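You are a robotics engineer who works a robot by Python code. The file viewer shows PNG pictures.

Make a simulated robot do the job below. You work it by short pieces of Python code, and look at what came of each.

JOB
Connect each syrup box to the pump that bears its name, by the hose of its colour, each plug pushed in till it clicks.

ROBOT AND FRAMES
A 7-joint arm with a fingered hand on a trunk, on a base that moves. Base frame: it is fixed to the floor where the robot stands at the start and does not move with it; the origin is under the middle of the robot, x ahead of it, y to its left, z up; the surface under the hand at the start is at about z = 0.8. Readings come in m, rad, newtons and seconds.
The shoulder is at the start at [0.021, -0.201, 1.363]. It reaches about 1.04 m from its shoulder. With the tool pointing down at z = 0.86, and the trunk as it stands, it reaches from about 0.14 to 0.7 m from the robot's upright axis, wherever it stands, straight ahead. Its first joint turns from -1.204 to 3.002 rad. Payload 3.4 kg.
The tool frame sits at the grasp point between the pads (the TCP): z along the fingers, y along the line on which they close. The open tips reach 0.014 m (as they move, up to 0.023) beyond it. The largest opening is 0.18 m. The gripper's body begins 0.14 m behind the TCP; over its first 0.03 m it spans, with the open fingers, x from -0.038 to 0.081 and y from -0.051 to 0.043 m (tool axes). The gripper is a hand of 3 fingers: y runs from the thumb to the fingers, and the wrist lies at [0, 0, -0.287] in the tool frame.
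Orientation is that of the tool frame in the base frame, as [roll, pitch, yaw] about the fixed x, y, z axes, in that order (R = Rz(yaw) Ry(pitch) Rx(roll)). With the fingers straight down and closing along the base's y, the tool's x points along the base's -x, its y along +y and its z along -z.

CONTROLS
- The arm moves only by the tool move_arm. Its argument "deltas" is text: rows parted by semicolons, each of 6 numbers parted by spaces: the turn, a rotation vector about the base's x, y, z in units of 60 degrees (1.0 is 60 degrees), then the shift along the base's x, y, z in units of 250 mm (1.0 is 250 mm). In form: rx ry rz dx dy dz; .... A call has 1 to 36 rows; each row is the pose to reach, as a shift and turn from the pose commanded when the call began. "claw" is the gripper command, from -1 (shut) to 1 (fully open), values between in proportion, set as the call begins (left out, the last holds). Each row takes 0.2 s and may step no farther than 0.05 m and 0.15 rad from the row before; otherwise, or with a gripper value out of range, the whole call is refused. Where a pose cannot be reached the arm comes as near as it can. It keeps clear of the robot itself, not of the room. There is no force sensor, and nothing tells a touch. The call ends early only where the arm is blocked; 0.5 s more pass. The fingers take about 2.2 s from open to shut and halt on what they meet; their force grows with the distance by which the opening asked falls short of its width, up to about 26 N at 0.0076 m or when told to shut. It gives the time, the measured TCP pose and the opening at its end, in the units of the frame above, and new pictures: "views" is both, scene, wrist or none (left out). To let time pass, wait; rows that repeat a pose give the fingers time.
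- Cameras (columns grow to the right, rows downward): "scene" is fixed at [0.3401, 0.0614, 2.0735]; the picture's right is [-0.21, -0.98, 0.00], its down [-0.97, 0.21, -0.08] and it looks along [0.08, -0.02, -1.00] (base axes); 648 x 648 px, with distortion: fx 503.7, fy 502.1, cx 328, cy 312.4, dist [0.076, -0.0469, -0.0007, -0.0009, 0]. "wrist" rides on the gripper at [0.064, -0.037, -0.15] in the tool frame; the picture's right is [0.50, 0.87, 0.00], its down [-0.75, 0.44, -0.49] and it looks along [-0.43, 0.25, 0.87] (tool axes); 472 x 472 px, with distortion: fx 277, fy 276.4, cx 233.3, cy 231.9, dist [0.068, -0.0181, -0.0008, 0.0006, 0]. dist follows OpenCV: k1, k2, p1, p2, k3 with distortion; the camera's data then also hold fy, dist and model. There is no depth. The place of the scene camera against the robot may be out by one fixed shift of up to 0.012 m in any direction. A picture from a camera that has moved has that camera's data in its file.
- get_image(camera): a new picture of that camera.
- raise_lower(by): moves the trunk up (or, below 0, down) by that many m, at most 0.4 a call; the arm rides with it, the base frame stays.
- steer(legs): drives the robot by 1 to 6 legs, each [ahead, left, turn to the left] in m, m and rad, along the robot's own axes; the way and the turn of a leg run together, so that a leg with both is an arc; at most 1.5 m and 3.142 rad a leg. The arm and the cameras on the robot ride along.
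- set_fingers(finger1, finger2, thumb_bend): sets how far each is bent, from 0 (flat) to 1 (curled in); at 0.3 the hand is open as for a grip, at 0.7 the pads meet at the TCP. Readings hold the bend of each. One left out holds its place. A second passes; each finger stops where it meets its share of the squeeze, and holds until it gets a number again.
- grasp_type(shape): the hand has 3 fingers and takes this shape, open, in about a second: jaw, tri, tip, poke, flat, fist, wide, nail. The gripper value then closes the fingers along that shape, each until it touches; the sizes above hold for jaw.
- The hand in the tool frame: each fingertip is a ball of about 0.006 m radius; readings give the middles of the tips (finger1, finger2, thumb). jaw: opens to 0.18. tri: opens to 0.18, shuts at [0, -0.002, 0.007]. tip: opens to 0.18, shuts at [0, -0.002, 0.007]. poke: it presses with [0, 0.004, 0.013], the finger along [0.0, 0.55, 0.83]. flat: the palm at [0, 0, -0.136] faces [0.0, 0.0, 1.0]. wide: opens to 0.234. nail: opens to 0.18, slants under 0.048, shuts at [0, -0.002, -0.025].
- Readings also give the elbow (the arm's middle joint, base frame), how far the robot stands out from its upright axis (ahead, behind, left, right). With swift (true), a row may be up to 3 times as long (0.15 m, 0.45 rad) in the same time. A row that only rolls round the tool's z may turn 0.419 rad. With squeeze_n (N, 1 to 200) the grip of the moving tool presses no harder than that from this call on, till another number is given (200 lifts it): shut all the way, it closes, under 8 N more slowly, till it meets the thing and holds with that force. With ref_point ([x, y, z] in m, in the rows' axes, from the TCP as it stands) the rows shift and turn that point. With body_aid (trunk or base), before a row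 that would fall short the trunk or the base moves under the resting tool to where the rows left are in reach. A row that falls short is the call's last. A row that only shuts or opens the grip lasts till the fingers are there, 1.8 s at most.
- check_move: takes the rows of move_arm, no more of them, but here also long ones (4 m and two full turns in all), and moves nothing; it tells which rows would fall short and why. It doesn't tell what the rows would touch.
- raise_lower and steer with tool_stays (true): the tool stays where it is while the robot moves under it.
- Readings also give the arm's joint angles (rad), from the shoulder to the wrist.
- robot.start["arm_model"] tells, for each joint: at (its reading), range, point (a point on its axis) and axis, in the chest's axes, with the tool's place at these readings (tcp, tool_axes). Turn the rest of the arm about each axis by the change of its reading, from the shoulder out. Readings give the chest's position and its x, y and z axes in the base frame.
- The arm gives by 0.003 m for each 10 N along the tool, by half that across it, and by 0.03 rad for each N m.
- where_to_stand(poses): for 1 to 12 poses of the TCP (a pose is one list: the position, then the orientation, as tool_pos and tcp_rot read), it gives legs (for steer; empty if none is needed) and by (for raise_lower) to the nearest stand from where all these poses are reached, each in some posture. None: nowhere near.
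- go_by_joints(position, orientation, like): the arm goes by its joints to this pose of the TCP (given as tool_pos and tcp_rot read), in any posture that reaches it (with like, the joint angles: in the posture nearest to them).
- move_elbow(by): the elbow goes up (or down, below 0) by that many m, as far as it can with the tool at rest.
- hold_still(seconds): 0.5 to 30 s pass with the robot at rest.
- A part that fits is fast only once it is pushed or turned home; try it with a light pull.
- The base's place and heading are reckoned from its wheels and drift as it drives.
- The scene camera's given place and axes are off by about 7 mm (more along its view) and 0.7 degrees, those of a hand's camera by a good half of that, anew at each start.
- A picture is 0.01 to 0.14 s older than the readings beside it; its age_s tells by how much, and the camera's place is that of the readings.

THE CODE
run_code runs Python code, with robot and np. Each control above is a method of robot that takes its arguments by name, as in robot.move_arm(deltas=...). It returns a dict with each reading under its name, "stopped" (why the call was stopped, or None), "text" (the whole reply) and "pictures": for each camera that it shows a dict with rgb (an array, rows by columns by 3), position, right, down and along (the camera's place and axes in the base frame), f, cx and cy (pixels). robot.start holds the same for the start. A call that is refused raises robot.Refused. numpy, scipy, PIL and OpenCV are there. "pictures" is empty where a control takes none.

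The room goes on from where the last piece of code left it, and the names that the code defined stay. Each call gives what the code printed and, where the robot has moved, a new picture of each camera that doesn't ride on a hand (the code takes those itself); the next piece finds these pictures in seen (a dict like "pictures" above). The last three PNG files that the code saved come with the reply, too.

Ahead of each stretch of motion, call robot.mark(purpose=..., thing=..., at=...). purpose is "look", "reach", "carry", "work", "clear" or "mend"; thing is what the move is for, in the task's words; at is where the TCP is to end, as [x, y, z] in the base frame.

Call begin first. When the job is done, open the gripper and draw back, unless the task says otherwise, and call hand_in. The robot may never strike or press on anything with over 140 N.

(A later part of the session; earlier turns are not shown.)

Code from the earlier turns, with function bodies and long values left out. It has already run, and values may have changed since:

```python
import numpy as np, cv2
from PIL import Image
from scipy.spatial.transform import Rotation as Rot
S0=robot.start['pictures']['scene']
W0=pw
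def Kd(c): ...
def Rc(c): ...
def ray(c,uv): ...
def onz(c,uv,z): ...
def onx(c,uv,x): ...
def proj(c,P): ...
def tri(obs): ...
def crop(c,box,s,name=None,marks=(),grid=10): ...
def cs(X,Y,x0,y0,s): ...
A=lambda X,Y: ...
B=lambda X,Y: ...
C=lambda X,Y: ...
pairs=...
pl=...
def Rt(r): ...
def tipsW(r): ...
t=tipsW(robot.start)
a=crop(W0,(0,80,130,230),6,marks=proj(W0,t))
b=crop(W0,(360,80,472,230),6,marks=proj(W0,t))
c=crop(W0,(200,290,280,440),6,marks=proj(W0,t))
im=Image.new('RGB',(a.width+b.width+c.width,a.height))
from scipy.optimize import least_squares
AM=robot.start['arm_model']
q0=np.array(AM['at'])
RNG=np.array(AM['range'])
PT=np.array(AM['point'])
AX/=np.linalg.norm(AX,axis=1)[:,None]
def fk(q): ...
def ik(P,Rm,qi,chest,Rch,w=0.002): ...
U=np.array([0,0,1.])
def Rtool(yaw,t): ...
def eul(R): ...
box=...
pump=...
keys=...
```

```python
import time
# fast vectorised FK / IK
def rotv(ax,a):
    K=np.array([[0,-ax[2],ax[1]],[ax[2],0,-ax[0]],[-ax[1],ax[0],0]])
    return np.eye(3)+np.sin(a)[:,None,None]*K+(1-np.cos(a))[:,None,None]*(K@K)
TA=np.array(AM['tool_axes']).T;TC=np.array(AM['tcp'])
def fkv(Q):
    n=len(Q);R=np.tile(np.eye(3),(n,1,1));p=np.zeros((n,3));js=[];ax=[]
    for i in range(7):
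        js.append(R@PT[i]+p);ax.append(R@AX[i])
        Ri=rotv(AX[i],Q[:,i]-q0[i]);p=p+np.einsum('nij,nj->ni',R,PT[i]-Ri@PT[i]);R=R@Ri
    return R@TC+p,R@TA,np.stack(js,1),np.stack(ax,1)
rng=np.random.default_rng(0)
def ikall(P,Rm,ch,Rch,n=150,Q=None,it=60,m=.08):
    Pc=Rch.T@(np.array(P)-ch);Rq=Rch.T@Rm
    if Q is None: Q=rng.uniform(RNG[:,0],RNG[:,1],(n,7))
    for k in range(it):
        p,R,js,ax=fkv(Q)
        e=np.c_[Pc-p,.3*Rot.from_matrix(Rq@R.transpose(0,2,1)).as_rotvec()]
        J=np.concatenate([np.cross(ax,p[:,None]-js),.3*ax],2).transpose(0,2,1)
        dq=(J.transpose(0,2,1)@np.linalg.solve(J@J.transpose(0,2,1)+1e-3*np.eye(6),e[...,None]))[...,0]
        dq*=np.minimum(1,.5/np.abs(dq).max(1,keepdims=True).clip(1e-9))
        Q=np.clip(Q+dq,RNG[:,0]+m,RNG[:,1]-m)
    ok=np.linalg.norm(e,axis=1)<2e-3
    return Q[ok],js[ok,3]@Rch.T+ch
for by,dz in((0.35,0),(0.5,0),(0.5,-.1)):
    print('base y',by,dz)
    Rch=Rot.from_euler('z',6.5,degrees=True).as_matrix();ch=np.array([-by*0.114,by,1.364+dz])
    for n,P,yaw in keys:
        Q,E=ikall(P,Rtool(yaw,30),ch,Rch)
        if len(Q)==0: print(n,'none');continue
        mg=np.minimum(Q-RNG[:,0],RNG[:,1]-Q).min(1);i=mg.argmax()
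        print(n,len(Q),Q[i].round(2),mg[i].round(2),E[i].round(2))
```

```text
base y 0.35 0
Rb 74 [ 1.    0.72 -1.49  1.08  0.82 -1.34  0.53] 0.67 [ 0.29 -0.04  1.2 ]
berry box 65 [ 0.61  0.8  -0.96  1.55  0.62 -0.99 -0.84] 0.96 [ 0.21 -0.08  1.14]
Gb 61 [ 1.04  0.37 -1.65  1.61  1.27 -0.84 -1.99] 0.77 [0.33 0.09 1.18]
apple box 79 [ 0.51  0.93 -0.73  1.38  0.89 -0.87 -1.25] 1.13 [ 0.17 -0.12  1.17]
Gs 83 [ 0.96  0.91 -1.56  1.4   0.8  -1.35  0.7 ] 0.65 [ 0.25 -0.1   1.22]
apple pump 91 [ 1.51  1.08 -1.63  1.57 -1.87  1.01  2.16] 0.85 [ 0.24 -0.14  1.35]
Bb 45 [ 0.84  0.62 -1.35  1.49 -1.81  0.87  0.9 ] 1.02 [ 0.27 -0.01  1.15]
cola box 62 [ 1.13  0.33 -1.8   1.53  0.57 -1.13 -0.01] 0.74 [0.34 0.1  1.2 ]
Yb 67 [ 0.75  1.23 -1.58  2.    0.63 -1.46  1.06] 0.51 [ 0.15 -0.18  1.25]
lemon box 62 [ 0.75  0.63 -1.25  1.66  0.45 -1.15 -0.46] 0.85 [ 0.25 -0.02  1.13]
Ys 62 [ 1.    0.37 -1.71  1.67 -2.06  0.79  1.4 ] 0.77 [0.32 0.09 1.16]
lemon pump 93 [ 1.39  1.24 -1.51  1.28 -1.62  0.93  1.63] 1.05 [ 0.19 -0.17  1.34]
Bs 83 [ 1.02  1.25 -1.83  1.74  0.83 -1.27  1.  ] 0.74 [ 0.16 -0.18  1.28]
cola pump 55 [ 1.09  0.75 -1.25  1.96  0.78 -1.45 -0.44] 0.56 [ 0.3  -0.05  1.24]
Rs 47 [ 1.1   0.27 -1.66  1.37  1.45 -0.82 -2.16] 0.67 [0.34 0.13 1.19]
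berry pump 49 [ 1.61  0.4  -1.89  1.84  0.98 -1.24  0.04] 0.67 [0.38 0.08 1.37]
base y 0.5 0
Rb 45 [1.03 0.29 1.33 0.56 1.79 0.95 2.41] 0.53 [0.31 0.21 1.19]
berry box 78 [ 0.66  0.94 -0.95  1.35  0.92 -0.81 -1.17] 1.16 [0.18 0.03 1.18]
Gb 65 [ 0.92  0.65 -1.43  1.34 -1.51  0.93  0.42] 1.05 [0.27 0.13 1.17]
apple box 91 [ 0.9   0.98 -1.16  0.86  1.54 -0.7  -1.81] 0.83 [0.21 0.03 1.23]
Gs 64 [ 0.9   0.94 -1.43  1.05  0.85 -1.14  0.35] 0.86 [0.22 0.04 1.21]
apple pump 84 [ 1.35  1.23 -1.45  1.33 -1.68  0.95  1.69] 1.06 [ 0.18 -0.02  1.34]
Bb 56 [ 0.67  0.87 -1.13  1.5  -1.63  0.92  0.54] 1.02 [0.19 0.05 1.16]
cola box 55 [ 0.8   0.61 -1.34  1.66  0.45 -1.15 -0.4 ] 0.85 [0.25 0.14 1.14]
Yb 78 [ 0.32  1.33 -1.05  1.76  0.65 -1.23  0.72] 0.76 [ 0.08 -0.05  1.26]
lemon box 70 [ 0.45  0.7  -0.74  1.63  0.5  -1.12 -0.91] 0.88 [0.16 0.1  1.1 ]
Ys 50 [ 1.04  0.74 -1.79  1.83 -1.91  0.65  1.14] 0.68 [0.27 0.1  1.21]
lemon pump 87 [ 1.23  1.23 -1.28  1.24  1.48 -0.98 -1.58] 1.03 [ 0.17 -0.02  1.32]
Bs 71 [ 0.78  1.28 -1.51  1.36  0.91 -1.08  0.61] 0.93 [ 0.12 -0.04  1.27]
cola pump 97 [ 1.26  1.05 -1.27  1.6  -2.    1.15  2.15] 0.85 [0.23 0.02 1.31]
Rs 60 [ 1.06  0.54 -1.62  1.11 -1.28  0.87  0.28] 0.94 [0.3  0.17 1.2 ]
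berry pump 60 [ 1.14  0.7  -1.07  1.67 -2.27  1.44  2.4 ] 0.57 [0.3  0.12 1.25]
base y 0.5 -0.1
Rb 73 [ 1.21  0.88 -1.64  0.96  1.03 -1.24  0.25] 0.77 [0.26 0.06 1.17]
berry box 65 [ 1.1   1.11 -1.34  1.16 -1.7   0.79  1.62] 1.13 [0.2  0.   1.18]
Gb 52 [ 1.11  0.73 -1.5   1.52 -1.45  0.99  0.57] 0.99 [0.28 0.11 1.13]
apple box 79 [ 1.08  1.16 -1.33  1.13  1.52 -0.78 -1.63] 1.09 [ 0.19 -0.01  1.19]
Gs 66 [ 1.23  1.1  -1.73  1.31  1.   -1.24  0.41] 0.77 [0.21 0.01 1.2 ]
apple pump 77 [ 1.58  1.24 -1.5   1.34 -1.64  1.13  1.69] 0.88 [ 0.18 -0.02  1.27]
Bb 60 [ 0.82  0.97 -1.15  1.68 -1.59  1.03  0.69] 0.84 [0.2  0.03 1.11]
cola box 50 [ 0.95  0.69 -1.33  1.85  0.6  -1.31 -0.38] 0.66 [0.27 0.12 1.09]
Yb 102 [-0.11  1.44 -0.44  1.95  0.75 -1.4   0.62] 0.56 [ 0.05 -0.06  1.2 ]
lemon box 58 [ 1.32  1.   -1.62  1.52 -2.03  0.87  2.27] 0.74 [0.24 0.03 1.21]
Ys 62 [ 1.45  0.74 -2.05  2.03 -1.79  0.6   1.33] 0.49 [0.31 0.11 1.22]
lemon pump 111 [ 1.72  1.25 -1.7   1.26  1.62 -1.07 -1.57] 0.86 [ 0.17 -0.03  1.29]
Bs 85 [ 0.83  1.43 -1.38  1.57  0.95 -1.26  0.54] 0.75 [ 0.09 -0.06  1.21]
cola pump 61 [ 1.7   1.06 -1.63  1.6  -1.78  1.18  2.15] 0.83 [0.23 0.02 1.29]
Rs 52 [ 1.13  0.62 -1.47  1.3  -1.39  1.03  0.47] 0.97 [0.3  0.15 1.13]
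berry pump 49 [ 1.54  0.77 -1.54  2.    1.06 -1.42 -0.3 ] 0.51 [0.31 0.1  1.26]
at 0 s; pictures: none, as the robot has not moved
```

```python
by=0.43
Rch=Rot.from_euler('z',6.5,degrees=True).as_matrix();ch=np.array([-by*0.114-0.01,by,1.364])
best={}
for n,P,yaw in keys:
    Q,E=ikall(P,Rtool(yaw,28),ch,Rch,n=300)
    for sg in(-1,1):
        k=Q[:,5]*sg>0
        if not k.any(): print(n,sg,'none');continue
        mg=np.minimum(Q[k]-RNG[:,0],RNG[:,1]-Q[k]).min(1);i=mg.argmax()
        print(n,sg,Q[k][i].round(2),mg[i].round(2),E[k][i].round(2))
        best[n,sg]=Q[k][i]
P=np.array([0.60,-0.03,0.95])
Q,E=ikall(P,Rtool(-81,28),ch,Rch,Q=best['Rb',-1][None].copy());print(Q)
path=q0+(Q[0]-q0)*np.linspace(0,1,11)[:,None]
p,R,js,ax=fkv(path);print(np.c_[p@Rch.T+ch,js[:,5]@Rch.T+ch].round(2))
r=robot.where_to_stand(poses=[list(map(float,np.r_[P,eul(Rtool(y,28))])) for n,P,y in keys[:4]+keys[6:8]+keys[10:]])
print(r)
```

```text
Rb -1 [ 1.1   0.7  -1.68  0.81  1.06 -1.13  0.34] 0.77 [0.28 0.05 1.22]
Rb 1 [0.89 0.15 1.01 0.8  2.14 1.15 2.4 ] 0.55 [0.29 0.19 1.14]
berry box -1 [ 0.73  0.89 -1.05  1.41  0.84 -0.89 -1.  ] 1.1 [ 0.2  -0.02  1.18]
berry box 1 [ 1.07  0.93 -1.48  1.05 -1.77  0.67  1.76] 1.02 [ 0.24 -0.02  1.25]
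Gb -1 [ 0.89  0.51 -1.4   1.66  1.23 -1.02 -2.15] 0.85 [0.27 0.11 1.15]
Gb 1 [ 1.04  0.49 -1.58  1.27 -1.51  0.88  0.56] 0.89 [0.3  0.12 1.19]
apple box -1 [ 1.    1.03 -1.43  1.11  1.4  -0.64 -1.45] 1.07 [ 0.21 -0.05  1.25]
apple box 1 [ 1.16  0.99 -1.88  0.71 -0.86  0.55  0.97] 0.67 [ 0.23 -0.04  1.26]
Gs -1 [ 1.07  0.94 -1.71  1.21  0.96 -1.16  0.53] 0.85 [ 0.23 -0.02  1.24]
Gs 1 [0.66 0.08 0.9  1.18 2.38 1.29 2.27] 0.48 [0.23 0.21 1.08]
apple pump -1 [ 0.94  1.08 -0.96  1.76  1.03 -1.25 -0.96] 0.75 [ 0.19 -0.07  1.26]
apple pump 1 [ 1.47  1.13 -1.58  1.39 -1.73  0.99  1.88] 0.98 [ 0.21 -0.07  1.35]
Bb -1 [ 0.42  0.6  -0.84  1.85  0.97 -1.25 -2.14] 0.67 [0.16 0.06 1.07]
Bb 1 [ 0.95  0.77 -1.51  1.48 -1.61  0.8   0.76] 1.03 [0.25 0.03 1.2 ]
cola box -1 [ 1.07  0.49 -1.69  1.58  0.6  -1.1  -0.18] 0.88 [0.31 0.12 1.2 ]
cola box 1 [ 1.06  0.47 -1.4   1.33 -2.4   1.09  2.56] 0.45 [0.31 0.13 1.2 ]
Yb -1 [ 0.39  1.28 -1.11  1.86  0.65 -1.34  0.8 ] 0.65 [ 0.09 -0.11  1.25]
Yb 1 [ 1.33  1.27 -2.02  1.58 -2.17  1.12 -2.51] 0.49 [ 0.16 -0.1   1.32]
lemon box -1 [ 0.74  0.73 -1.18  1.62  0.58 -1.08 -0.62] 0.89 [0.22 0.03 1.15]
lemon box 1 [ 1.    0.78 -1.32  1.35 -2.25  0.93  2.28] 0.62 [0.26 0.02 1.21]
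Ys -1 [ 0.19  0.35 -0.94  2.05  0.61 -1.42 -2.05] 0.46 [0.08 0.14 1.01]
Ys 1 [ 0.98  0.56 -1.67  1.76 -2.01  0.81  1.26] 0.75 [0.28 0.1  1.17]
lemon pump -1 [ 1.32  1.22 -1.42  1.4   1.41 -0.99 -1.35] 1.02 [ 0.18 -0.09  1.33]
lemon pump 1 [ 1.4   1.19 -1.54  0.99 -1.43  0.96  1.32] 0.95 [ 0.19 -0.08  1.34]
Bs -1 [ 0.78  1.28 -1.48  1.53  0.88 -1.18  0.73] 0.83 [ 0.12 -0.11  1.27]
Bs 1 [0.57 0.02 1.22 1.51 2.38 1.3  2.07] 0.42 [0.2  0.23 1.05]
cola pump -1 [ 1.06  0.87 -1.16  1.9   0.87 -1.39 -0.61] 0.61 [ 0.25 -0.01  1.25]
cola pump 1 [ 1.23  0.89 -1.2   1.58 -2.07  1.28  2.24] 0.73 [ 0.26 -0.01  1.29]
Rs -1 [ 1.2   0.4  -1.78  1.43  1.58 -0.77 -2.24] 0.76 [0.33 0.16 1.23]
Rs 1 [ 1.06  0.38 -1.58  1.02 -1.39  0.9   0.4 ] 0.78 [0.31 0.16 1.19]
berry pump -1 [ 1.4   0.59 -1.61  1.86  0.92 -1.35 -0.21] 0.65 [0.33 0.09 1.31]
berry pump 1 [ 1.22  0.54 -1.16  1.55 -2.26  1.47  2.47] 0.53 [0.33 0.11 1.26]
[[ 1.2774  0.9606 -1.6386  1.4609  1.0079 -1.496   0.5703]]
[[ 0.43  0.07  1.2   0.43  0.08  1.48]
 [ 0.48  0.1   1.21  0.42  0.01  1.48]
 [ 0.55  0.1   1.25  0.41 -0.04  1.45]
 [ 0.62  0.06  1.29  0.4  -0.08  1.42]
 [ 0.67 -0.    1.3   0.41 -0.1   1.37]
 [ 0.71 -0.07  1.26  0.43 -0.11  1.32]
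 [ 0.73 -0.12  1.19  0.45 -0.09  1.28]
 [ 0.72 -0.12  1.1   0.49 -0.05  1.24]
 [ 0.7  -0.1   1.01  0.52 -0.01  1.22]
 [ 0.66 -0.06  0.96  0.55  0.05  1.2 ]
 [ 0.6  -0.03  0.95  0.58  0.1   1.2 ]]
{'stopped': None, 'text': 'legs: [[0.15, 0.225, 0.0]]\nby: 0.0', 'legs': [[0.15, 0.225, 0.0]], 'by': 0.0, 'pictures': {}}
at 0 s; pictures: scene
```

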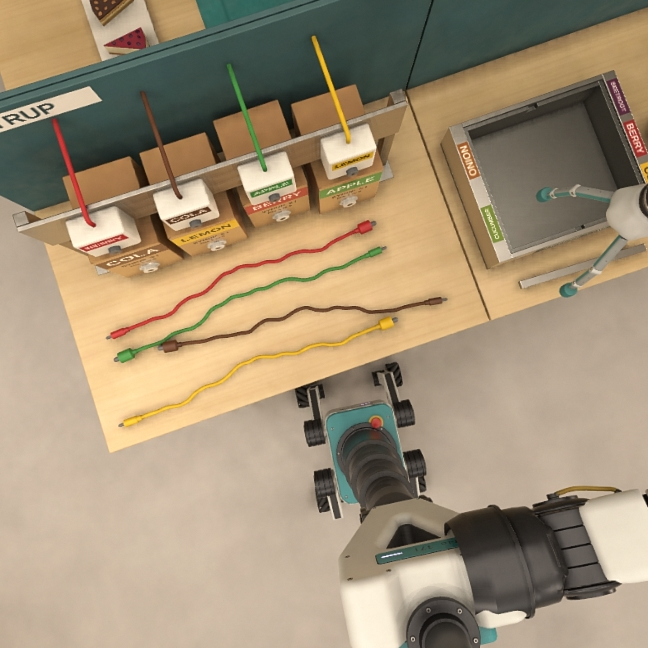

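```python
crop(S0,(380,40,648,330),4,'a.png',grid=20)
crop(W0,(120,120,290,350),5,'b.png',grid=20)
TILT=27
chF=np.array([-by*0.114-0.01,by,1.364])
for Pf in ([0.56,0.0,1.03],[0.52,0.0,1.05],[0.5,-0.02,1.1]):
    Pf=np.array(Pf)
    Q,E=ikall(Pf,Rtool(-81,TILT),chF,Rch,n=300)
    Q=Q[(Q[:,5]<0)&(Q[:,2]<0)&(Q[:,4]>0)]
    out=[]
    for q in Q:
        path=q0+(q-q0)*np.linspace(0,1,21)[:,None];p,R,js,ax=fkv(path)
        u=(p[-1]-p[0]);s=np.clip((p-p[0])@u/(u@u),0,1);dev=np.linalg.norm(p-p[0]-s[:,None]*u,axis=1).max()
        out.append((dev,q,p[:,0].max(),p[:,2].min()+1.364))
    out.sort(key=lambda a:a[0])
    print(Pf,Rch.T@(Pf-chF)+[0,0,1.364])
    for o in out[::max(1,len(out)//5)]: print(round(o[0],3),o[1].round(2),round(o[2],2),round(o[3],2))
```

```text
[0.56 0.   1.03] [ 0.5664 -0.4973  1.03  ]
0.23 [ 2.02  0.91 -2.49  1.76  1.38 -1.3   0.78] 0.74 1.0
0.264 [ 1.76  1.03 -2.1   1.75  1.24 -1.49  0.73] 0.73 1.02
0.314 [ 1.29  1.06 -1.48  1.73  1.04 -1.72  0.62] 0.71 1.03
0.341 [ 1.    1.   -1.08  1.71  0.88 -1.86  0.52] 0.7 1.03
0.355 [ 0.88  0.94 -0.89  1.7   0.78 -1.93  0.45] 0.7 1.03
[0.52 0.   1.05] [ 0.5266 -0.4928  1.05  ]
0.251 [ 2.1   1.02 -2.49  1.92  1.33 -1.39  0.82] 0.72 1.03
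0.277 [ 1.8   1.13 -2.08  1.91  1.22 -1.57  0.77] 0.71 1.04
0.297 [ 1.55  1.16 -1.77  1.9   1.14 -1.68  0.72] 0.7 1.05
0.329 [ 1.11  1.13 -1.22  1.89  1.   -1.85  0.63] 0.69 1.05
0.341 [ 0.93  1.08 -0.99  1.88  0.91 -1.93  0.57] 0.69 1.05
0.341 [ 0.93  1.08 -0.99  1.88  0.91 -1.93  0.57] 0.69 1.05
[ 0.5  -0.02  1.1 ] [ 0.5045 -0.5104  1.1   ]
0.27 [ 2.23  1.12 -2.49  1.98  1.35 -1.5   0.75] 0.71 1.09
0.27 [ 2.23  1.12 -2.49  1.98  1.35 -1.5   0.75] 0.71 1.09
0.286 [ 2.06  1.18 -2.26  1.98  1.29 -1.6   0.72] 0.7 1.09
0.332 [ 1.41  1.24 -1.48  1.97  1.13 -1.83  0.64] 0.68 1.1
0.344 [ 1.19  1.22 -1.22  1.97  1.07 -1.9   0.61] 0.68 1.1
at 0 s; pictures: a.png, b.png
```

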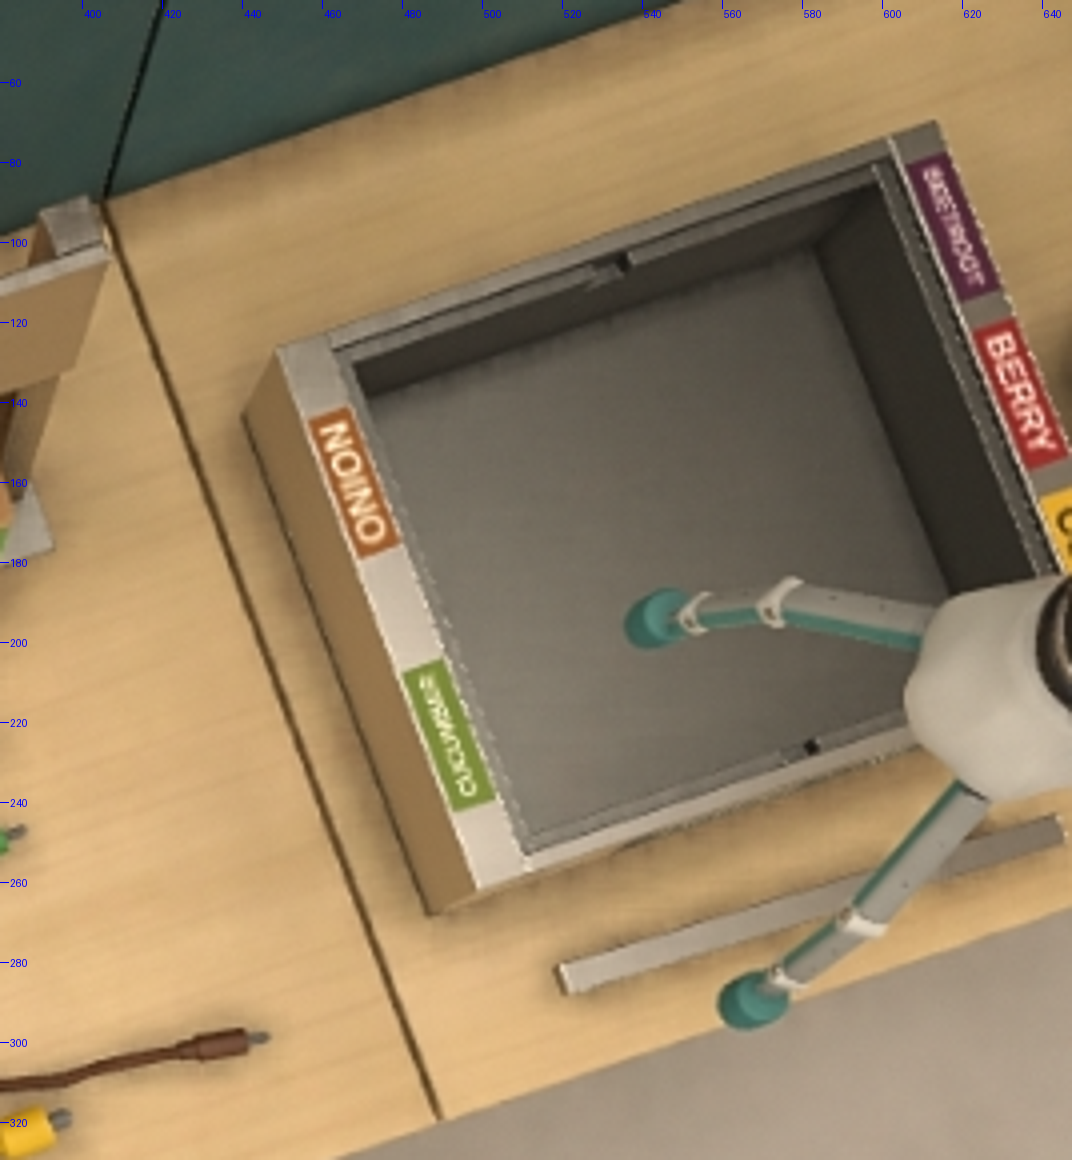

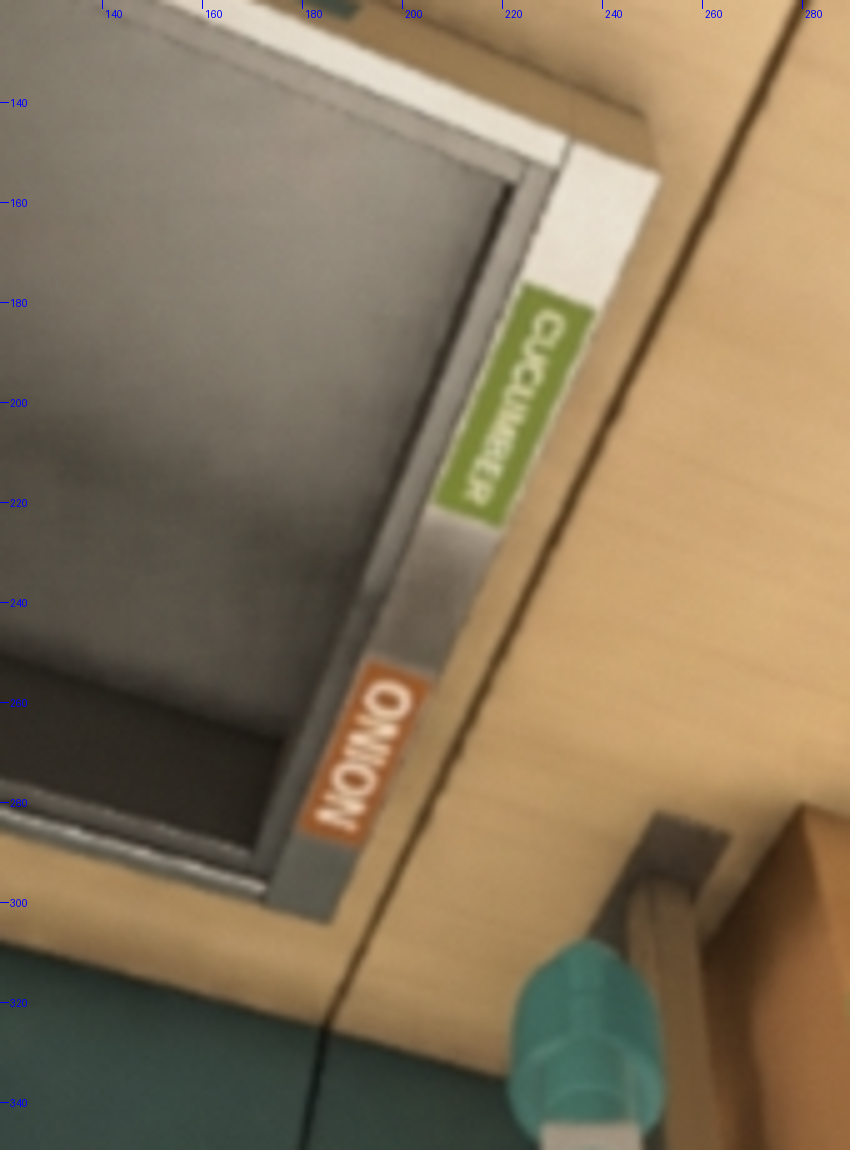

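```python
LOG=[]
def show(r):
    print({k:r[k] for k in('stopped','time','tool_pos','tcp_rot','grip_width','bend','fingertips','joint angles','elbow') if k in r})
Pf=np.array([0.56,0.0,1.01]);yawf=-60
Q,E=ikall(Pf,Rtool(yawf,TILT),chF,Rch,n=300)
Q=Q[(Q[:,5]<0)&(Q[:,2]<0)&(Q[:,4]>0)]
q=Q[np.abs(Q[:,2]+1.55).argmin()];print(q)
Ps=Rch.T@(Pf-chF)+[0,0,1.364]
robot.mark(purpose='reach',thing='big plug of the red hose',at=[0.638,-0.097,0.82])
try:
    r=robot.go_by_joints(position=[float(v) for v in Ps],orientation=[float(v) for v in eul(Rtool(yawf-6.5,TILT))],like=[float(v) for v in q]);show(r);print(r['text'])
except robot.Refused as e: print('refused',e)
```

```text
[ 1.2788  1.178  -1.5547  1.8659  0.9433 -1.5128  0.3564]
{'stopped': None, 'time': 5.5, 'tool_pos': [0.5662, -0.4965, 1.0102], 'tcp_rot': [-3.139, 0.475, 1.981], 'grip_width': 0.1802, 'bend': [0.3, 0.3, 0.3], 'fingertips': [[0.0835, 0.0475, 0.0063], [-0.0831, 0.0481, 0.0068], [0.0002, -0.0959, 0.0072]], 'joint angles': [1.25, 1.175, -1.499, 1.909, 0.927, -1.571, 0.377], 'elbow': [0.19, -0.546, 1.3082]}
time: 5.5
tool_pos: [0.5662, -0.4965, 1.0102]
tcp_rot: [-3.139, 0.475, 1.981]
grip_width: 0.1802
shape: jaw
bend: [0.3, 0.3, 0.3]
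fingertips: [[0.0835, 0.0475, 0.0063], [-0.0831, 0.0481, 0.0068], [0.0002, -0.0959, 0.0072]]
joint angles: [1.25, 1.175, -1.499, 1.909, 0.927, -1.571, 0.377]
elbow: [0.19, -0.546, 1.3082]
trunk travel left (down, up): [-0.469, 0.073]
robot x, y, heading: [0.0019, 0.0014, -0.0]
stands out: [0.652, 0.256, 0.239, 0.625]
chest position: [0.0044, -0.007, 1.3634]
chest axes: [[1.0, 0.0, -0.0053], [0.0, 1.0, 0.0056], [0.0053, -0.0056, 1.0]]
at 6 s; pictures: scene
```

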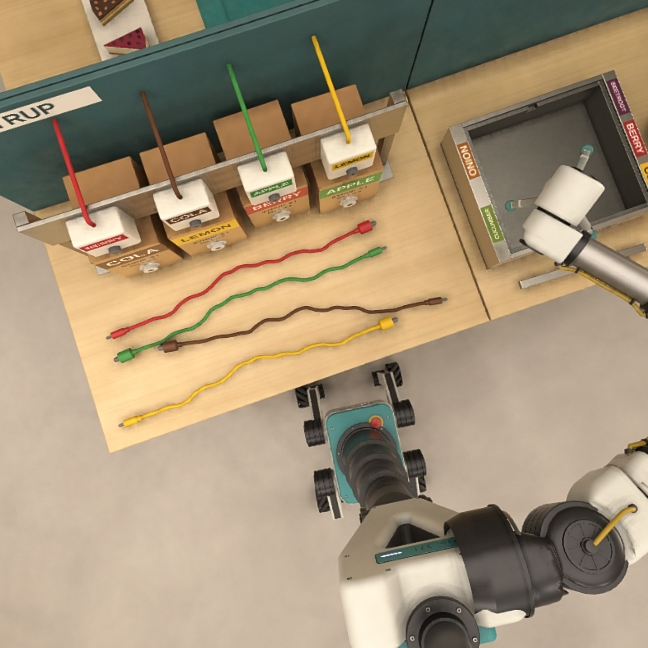

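```python
r=robot.set_fingers(finger1=0.66,finger2=0.66,thumb_bend=0.53);show(r)
r=robot.steer(legs=[[-0.037,0.432,0.1134]]);print(r['text'])
CUR=r
def wrist():
    w=robot.get_image(camera='wrist')['pictures']['wrist'];w=dict(w);w['P']=np.array(CUR['tool_pos']);w['R']=Rt(CUR);w['tips']=np.array(CUR['fingertips']);LOG.append(w);print('wrist pic',len(LOG)-1);return w
w=wrist();crop(w,(0,0,472,472),3,'a.png',marks=proj(w,tipsW(CUR)),grid=20)
```

```text
{'stopped': None, 'time': 6.9, 'tool_pos': [0.5661, -0.4964, 1.0103], 'tcp_rot': [-3.139, 0.475, 1.982], 'grip_width': 0.0437, 'bend': [0.64, 0.64, 0.53], 'fingertips': [[0.0164, 0.0087, 0.0089], [-0.0163, 0.0094, 0.009], [-0.0003, -0.0467, 0.0075]], 'joint angles': [1.25, 1.175, -1.499, 1.909, 0.929, -1.571, 0.375], 'elbow': [0.1898, -0.5447, 1.3104]}
time: 10.2
tool_pos: [0.5623, -0.0009, 1.0099]
tcp_rot: [-3.138, 0.473, 2.103]
grip_width: 0.0392
shape: fingers
bend: [0.66, 0.66, 0.53]
fingertips: [[0.0128, 0.0085, 0.007], [-0.0131, 0.008, 0.0071], [0.0006, -0.0451, 0.0067]]
joint angles: [1.25, 1.175, -1.499, 1.911, 0.927, -1.573, 0.377]
elbow: [0.1928, -0.0921, 1.306]
trunk travel left (down, up): [-0.468, 0.074]
robot x, y, heading: [-0.0607, 0.4261, 0.118]
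stands out: [0.611, 0.261, 0.256, 0.625]
chest position: [-0.0538, 0.4183, 1.3619]
chest axes: [[0.9926, 0.1214, -0.0053], [-0.1214, 0.9926, 0.0055], [0.0059, -0.0048, 1.0]]
wrist pic 0
at 10 s; pictures: scene, a.png
```

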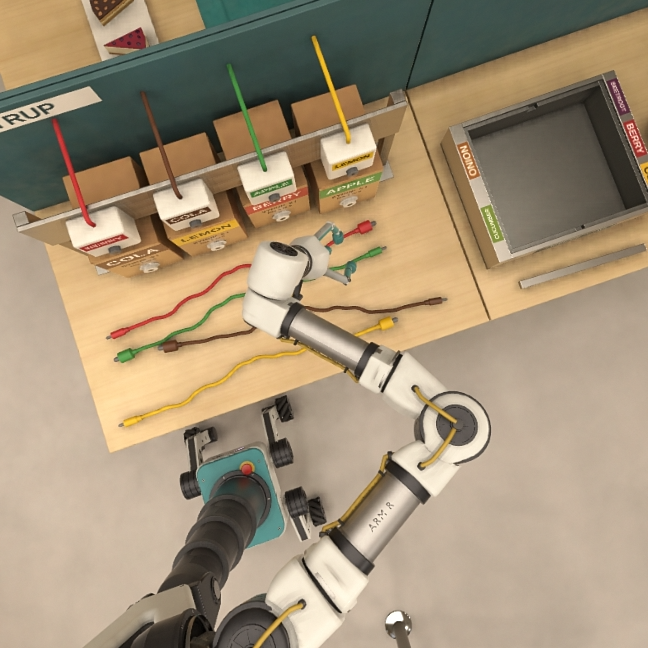

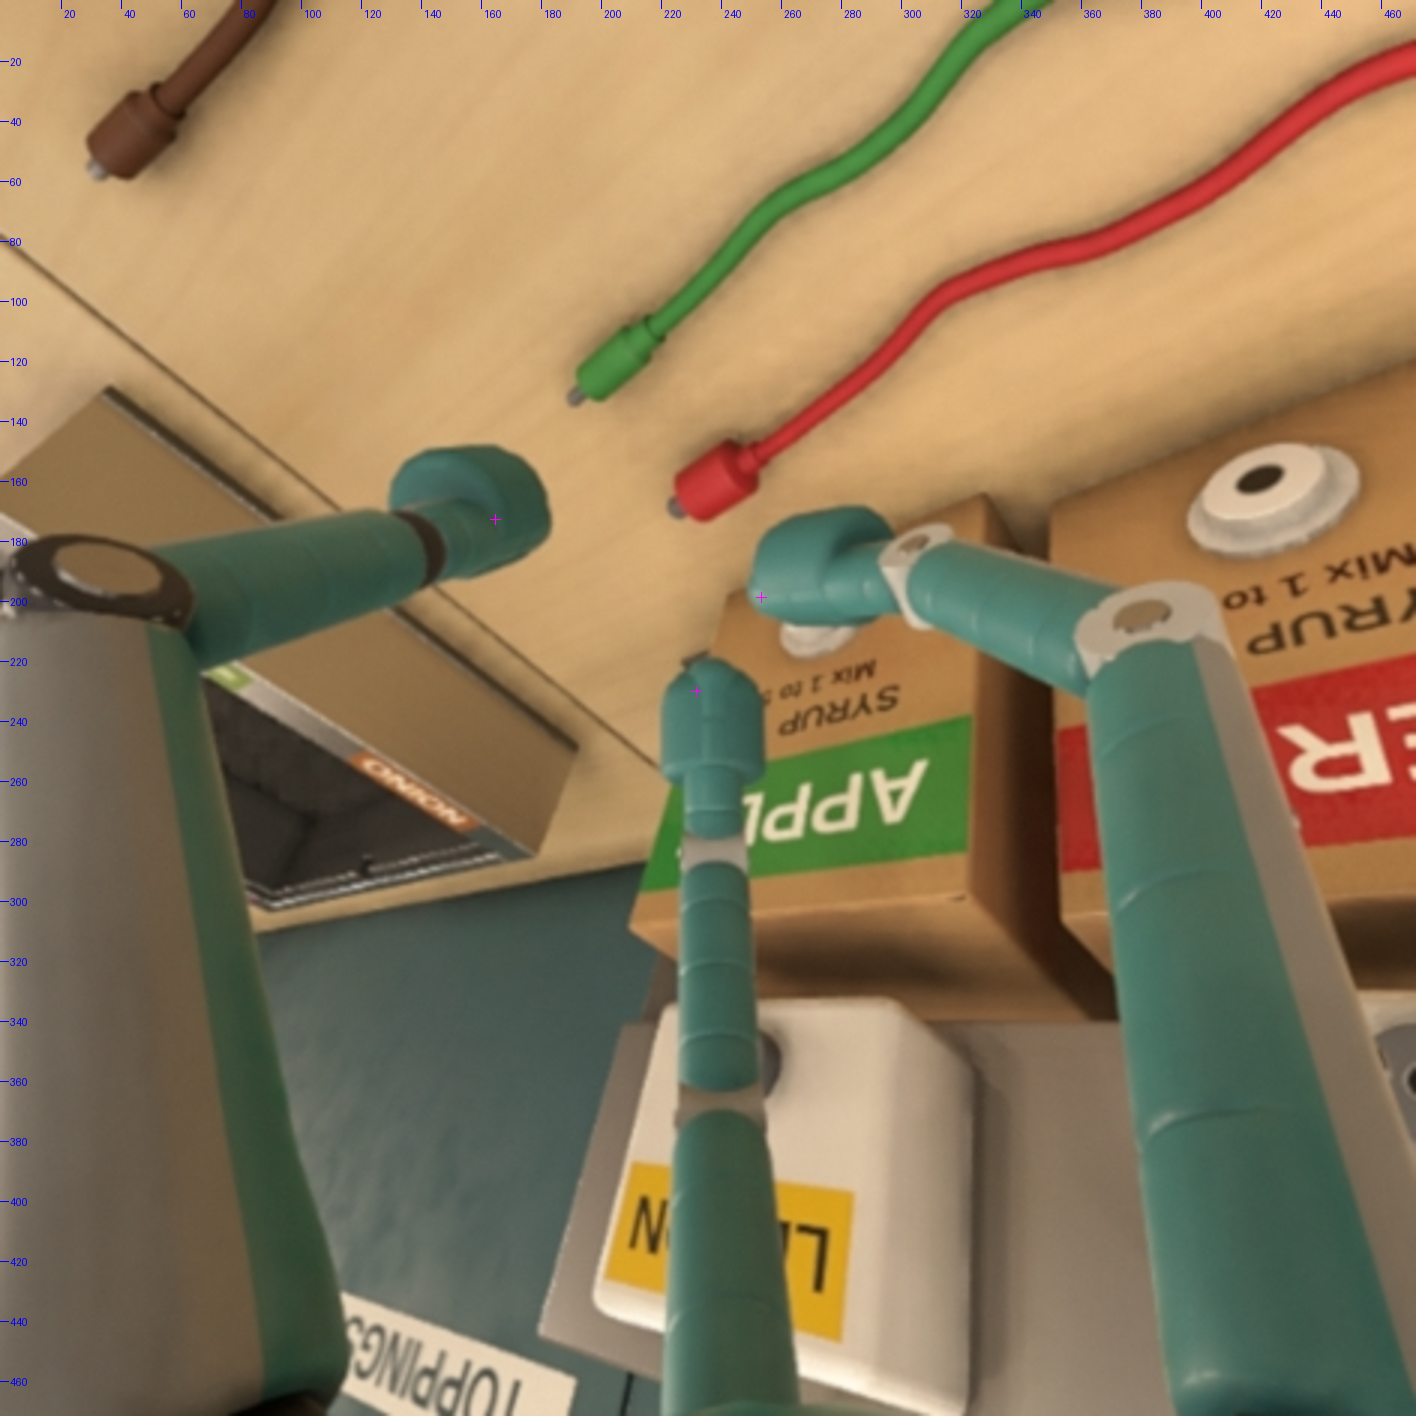

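```python
w=LOG[0]
print((w['position']-w['P'])@w['R'], w['R'].T@Rc(w))
print((W0['position']-robot.start['tool_pos'])@Rt(robot.start), Rt(robot.start).T@Rc(W0))
D=lambda X,Y:cs(X,Y,0,0,3)
print('red big',onz(w,D(716,481),.812),'pin',onz(w,D(677,507),.812),'green small',onz(w,D(607,371),.807),'brown',onz(w,D(130,133),.807),'berry hole',onz(w,D(1260,479),.8425))
print(tri([(w,D(716,481)),(S0,A(750,582))]),tri([(w,D(1260,479)),(S0,A(257,530))]))
crop(w,(180,95,270,185),12,'a.png')
crop(seen['scene'],(240,200,400,340),7,'b.png',marks=proj(S0,tipsW(CUR)))
```

```text
[ 0.0641 -0.0355 -0.1521] [[ 0.5008 -0.7531 -0.4266]
 [ 0.8655  0.4358  0.2468]
 [ 0.0001 -0.4929  0.8701]]
[ 0.0639 -0.0357 -0.1503] [[ 0.5013 -0.7543 -0.424 ]
 [ 0.8653  0.4361  0.2472]
 [-0.0015 -0.4908  0.8713]]
red big [ 0.6443 -0.0986  0.812 ] pin [ 0.6503 -0.1249  0.812 ] green small [ 0.5799 -0.1167  0.807 ] brown [ 0.4247 -0.2336  0.807 ] berry hole [0.7002 0.0998 0.8425]
(array([ 0.6381, -0.0948,  0.8197]), [0.002, 0.002]) (array([0.6918, 0.1005, 0.8524]), [0.001, 0.001])
at 10 s; pictures: a.png, b.png
```

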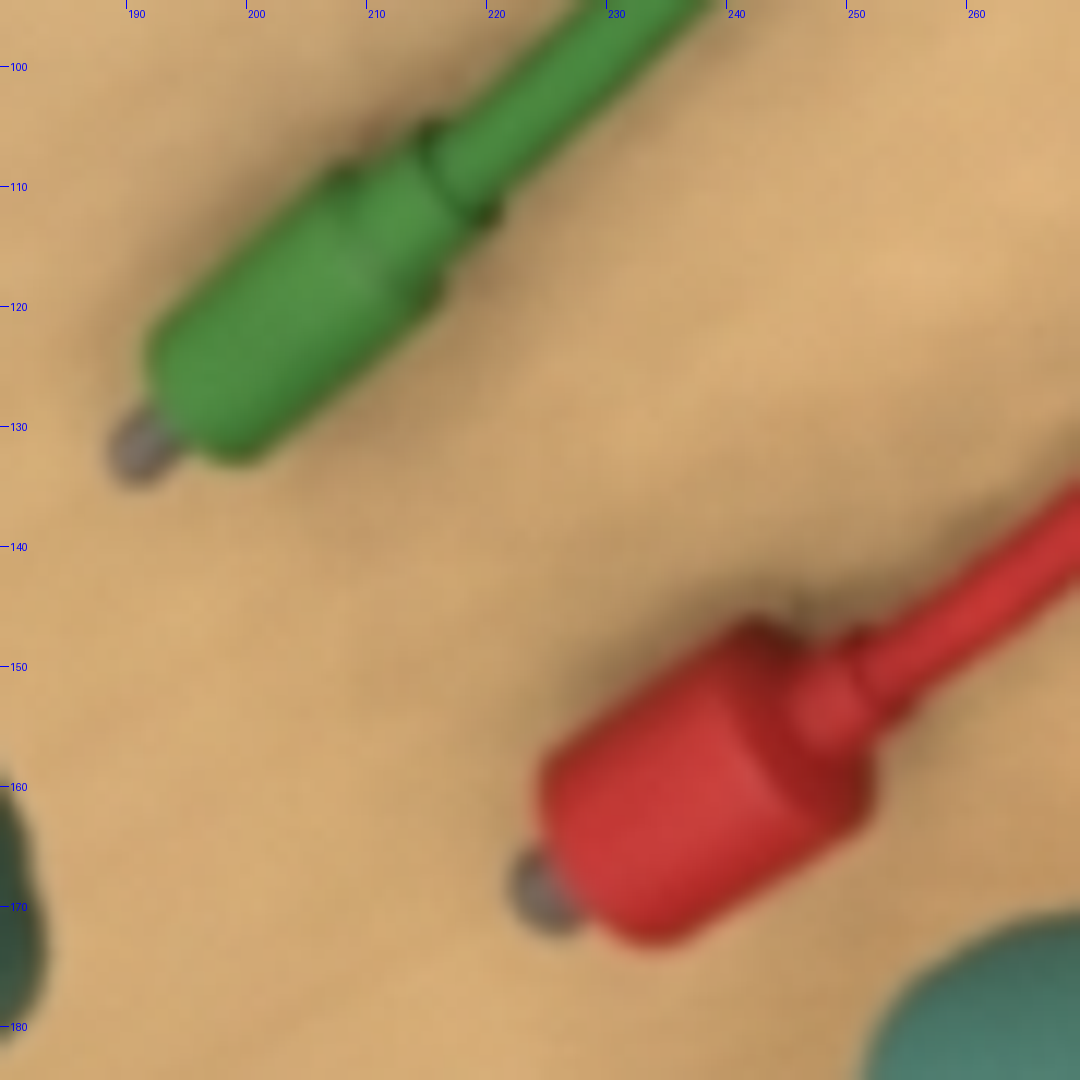

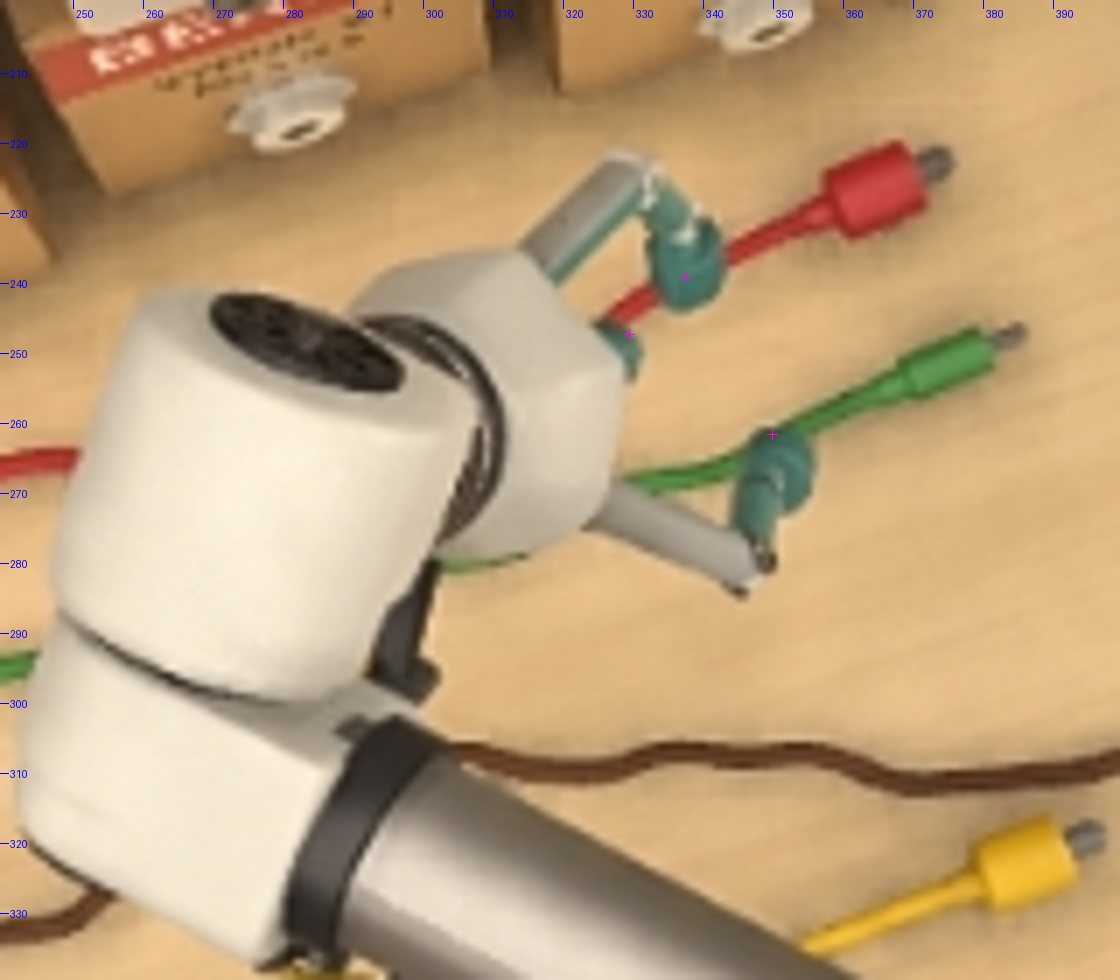

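```python
def tool_ray(w,uv):
    o,v=ray(w,uv);return (o-w['P'])@w['R'],v@w['R']
def on_finger(w,uv,az,off=0):
    o,v=tool_ray(w,uv);e=np.array([np.cos(np.radians(az)),np.sin(np.radians(az)),0]);n=np.array([-e[1],e[0],0])
    p=o+v*(off-o@n)/(v@n);return np.array([p@e,p[2]])
for nm,uv,off in(('PIP',D(1141,615),-.008),('DIP',D(914,546),-.007),('tip end',D(748,590),0),('pad in',D(860,624),0),('pad out',D(860,507),0),('pad out2',D(790,517),0),('prox in',D(1178,1400),0)):
    print('f1',nm,on_finger(w,uv,30,off))
for nm,uv,off in(('PIP',D(106,567),.008),('DIP',D(425,530),.007),('tip end',D(551,520),0),('pad in',D(480,575),0),('pad out',D(490,446),0),('pad out2',D(420,452),0)):
    print('th',nm,on_finger(w,uv,-90,off))
a=crop(w,(120,135,330,270),7,'a.png',marks=proj(w,tipsW(CUR)))
```

```text
f1 PIP [ 0.0598 -0.07  ]
f1 DIP [ 0.0448 -0.0238]
f1 tip end [0.0129 0.0119]
f1 pad in [ 0.0318 -0.0261]
f1 pad out [0.0409 0.0243]
f1 pad out2 [0.0258 0.0415]
f1 prox in [ 0.0318 -0.1295]
th PIP [ 0.0714 -0.0718]
th DIP [ 0.0518 -0.0267]
th tip end [0.0358 0.0231]
th pad in [ 0.0421 -0.0175]
th pad out [0.0555 0.0475]
th pad out2 [0.0646 0.0216]
at 10 s; pictures: a.png
```

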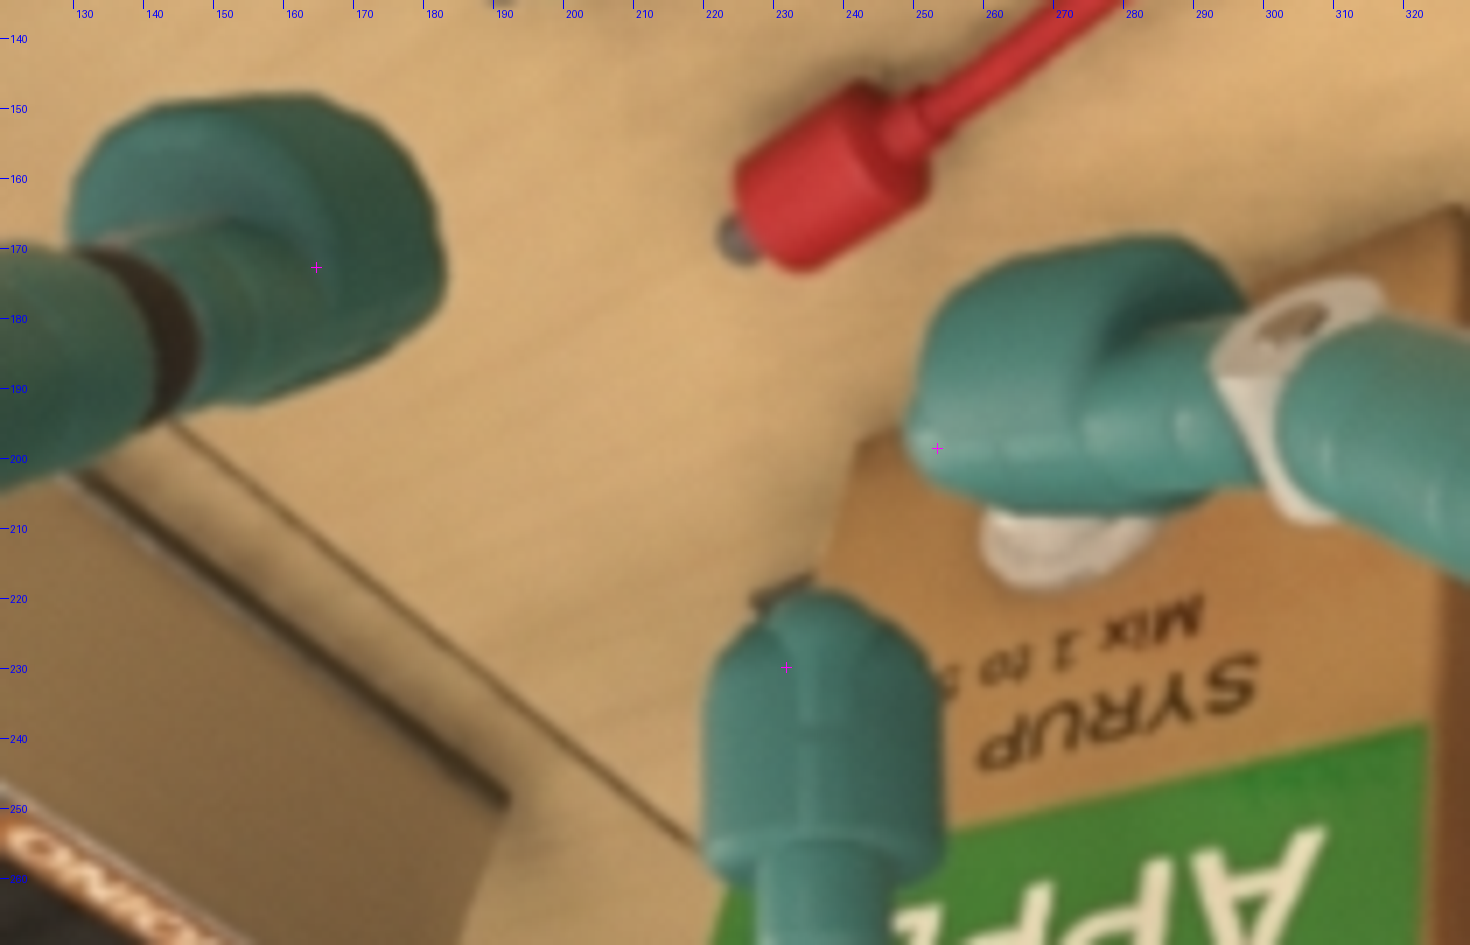

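```python
def dvec(yaw): return np.array([np.cos(np.radians(yaw)),np.sin(np.radians(yaw)),0])
def Rg(yaw,roll=10,t=None):
    t=TILT if t is None else t
    return Rot.from_rotvec(dvec(yaw)*np.radians(roll)).as_matrix()@Rtool(yaw,t)
print('tool z at grasp',Rg(-81)[:,2])
CMD=[np.array(CUR['tool_pos']),Rt(CUR)]
from scipy.spatial.transform import Slerp
from scipy.interpolate import PchipInterpolator
def rows_for(wps,v=0.04,wv=0.12,ease=True,hold=0):
    P=[CMD[0]]+[np.array(p,float) for p,_ in wps];R=[CMD[1]]+[r for _,r in wps]
    seg=[max(np.linalg.norm(P[i+1]-P[i])/v,Rot.from_matrix(R[i+1]@R[i].T).magnitude()/wv,1e-3) for i in range(len(wps))]
    s=np.r_[0,np.cumsum(seg)];sl=Slerp(s,Rot.from_matrix(np.array(R)))
    pi=PchipInterpolator(s,np.array(P)) if len(P)>2 else (lambda x:P[0]+(P[1]-P[0])*x/s[-1])
    n=int(np.ceil(s[-1]))+(2 if ease and s[-1]>1.5 else 0)
    while True:
        wt=np.ones(n)
        if ease and n>=4: wt[0]=.5;wt[-1]=.35;wt[-2]=.75
        ss=np.minimum(np.cumsum(wt)/wt.sum()*s[-1],s[-1])
        pp=[pi(x) for x in ss];rr=[sl(x).as_matrix() for x in ss]
        dp=np.linalg.norm(np.diff([P[0]]+pp,axis=0),axis=1).max()
        if dp<0.0485: break
        n+=1
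    rows=[np.r_[Rot.from_matrix(r@CMD[1].T).as_rotvec()/np.radians(60),(p-CMD[0])/.25] for p,r in zip(pp,rr)]
    rows+=[rows[-1]]*hold
    return '; '.join(' '.join('%.5f'%x for x in r) for r in rows),len(rows)
def check(wps,**k):
    d,n=rows_for(wps,**k);r=robot.check_move(deltas=d);print(n,'rows:',r['text'])
def go(wps,kw={},**k):
    global CUR
    d,n=rows_for(wps,**k);r=robot.move_arm(deltas=d,**kw);CUR=r
    CMD[0]=np.array(wps[-1][0],float);CMD[1]=wps[-1][1]
    print('t',r['time'],'stopped',r['stopped'],'pos',r['tool_pos'],'err mm',((np.array(r['tool_pos'])-CMD[0])*1e3).round(1),'rot err',Rot.from_matrix(Rt(r)@CMD[1].T).as_rotvec().round(3),'q',r['joint angles'],'tips',r['fingertips'])
    if r['stopped']: print(r['text'])
    return r
def fingers(**k):
    global CUR
    CUR=robot.set_fingers(**k);print('t',CUR['time'],CUR['stopped'],'pos',CUR['tool_pos'],'bend',CUR['bend'],'w',CUR['grip_width'],'tips',CUR['fingertips'])
ft=np.array([-np.cos(np.radians(TILT)),0,np.sin(np.radians(TILT))])
def grasp_pose(Cw,yaw,rad,roll=10,back=0.004,yf=0.0055,zt=0.007):
    R=Rg(yaw,roll);c=np.array([0,yf-0.006-rad,zt])+back*ft
    return np.array(Cw)-R@c,R
Pg,R=grasp_pose([0.641,-0.098,0.814],-81,0.0143);print(Pg,R[:,2])
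Pp=Pg-0.055*R[:,2]+[0,0,0.005]
check([(Pp,R)])
```

```text
tool z at grasp [ 0.2238 -0.4242 -0.8775]
[ 0.6532 -0.0888  0.8227] [ 0.2238 -0.4242 -0.8775]
7 rows: every row is in reach
fingertips at the last pose, as now bent (base frame): [[0.65, -0.055, 0.866], [0.651, -0.078, 0.878], [0.599, -0.075, 0.863]]
at 10 s; pictures: scene
```

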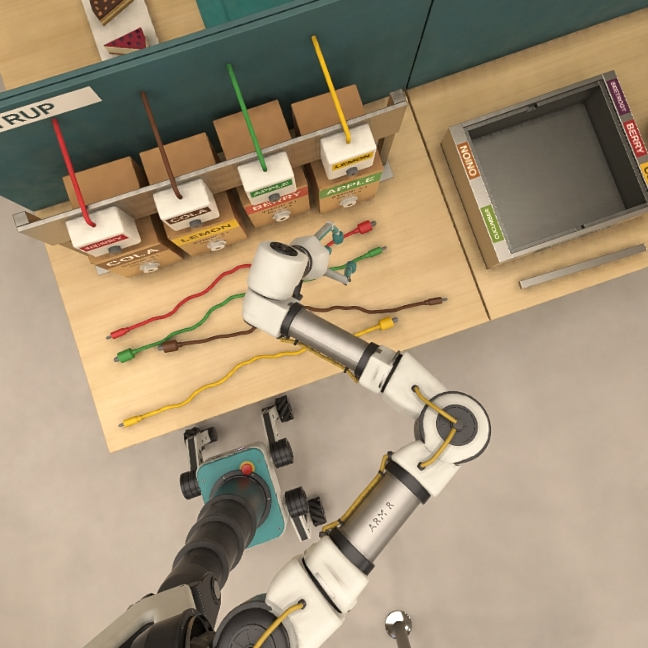

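```python
robot.mark(purpose='reach',thing='big plug of the red hose',at=[float(v) for v in Pg])
go([(Pp,R)])
w=wrist();print((w['position']-w['P'])@w['R'], Rot.from_matrix(w['R'].T@Rc(w)).as_rotvec())
crop(w,(0,0,472,472),3,'a.png',marks=proj(w,tipsW(CUR)),grid=20)
```

```text
t 12.1 stopped None pos [0.6407, -0.0644, 0.8772] err mm [-0.2  1.1  1.2] rot err [0.001 0.001 0.   ] q [1.087, 0.96, -1.525, 1.36, 0.831, -1.255, 0.632] tips [[0.0131, 0.0071, 0.0083], [-0.0131, 0.008, 0.0071], [0.0006, -0.0451, 0.0067]]
wrist pic 1
[ 0.0634 -0.0354 -0.1506] [-0.4656 -0.2696  1.0247]
at 12 s; pictures: scene, a.png
```

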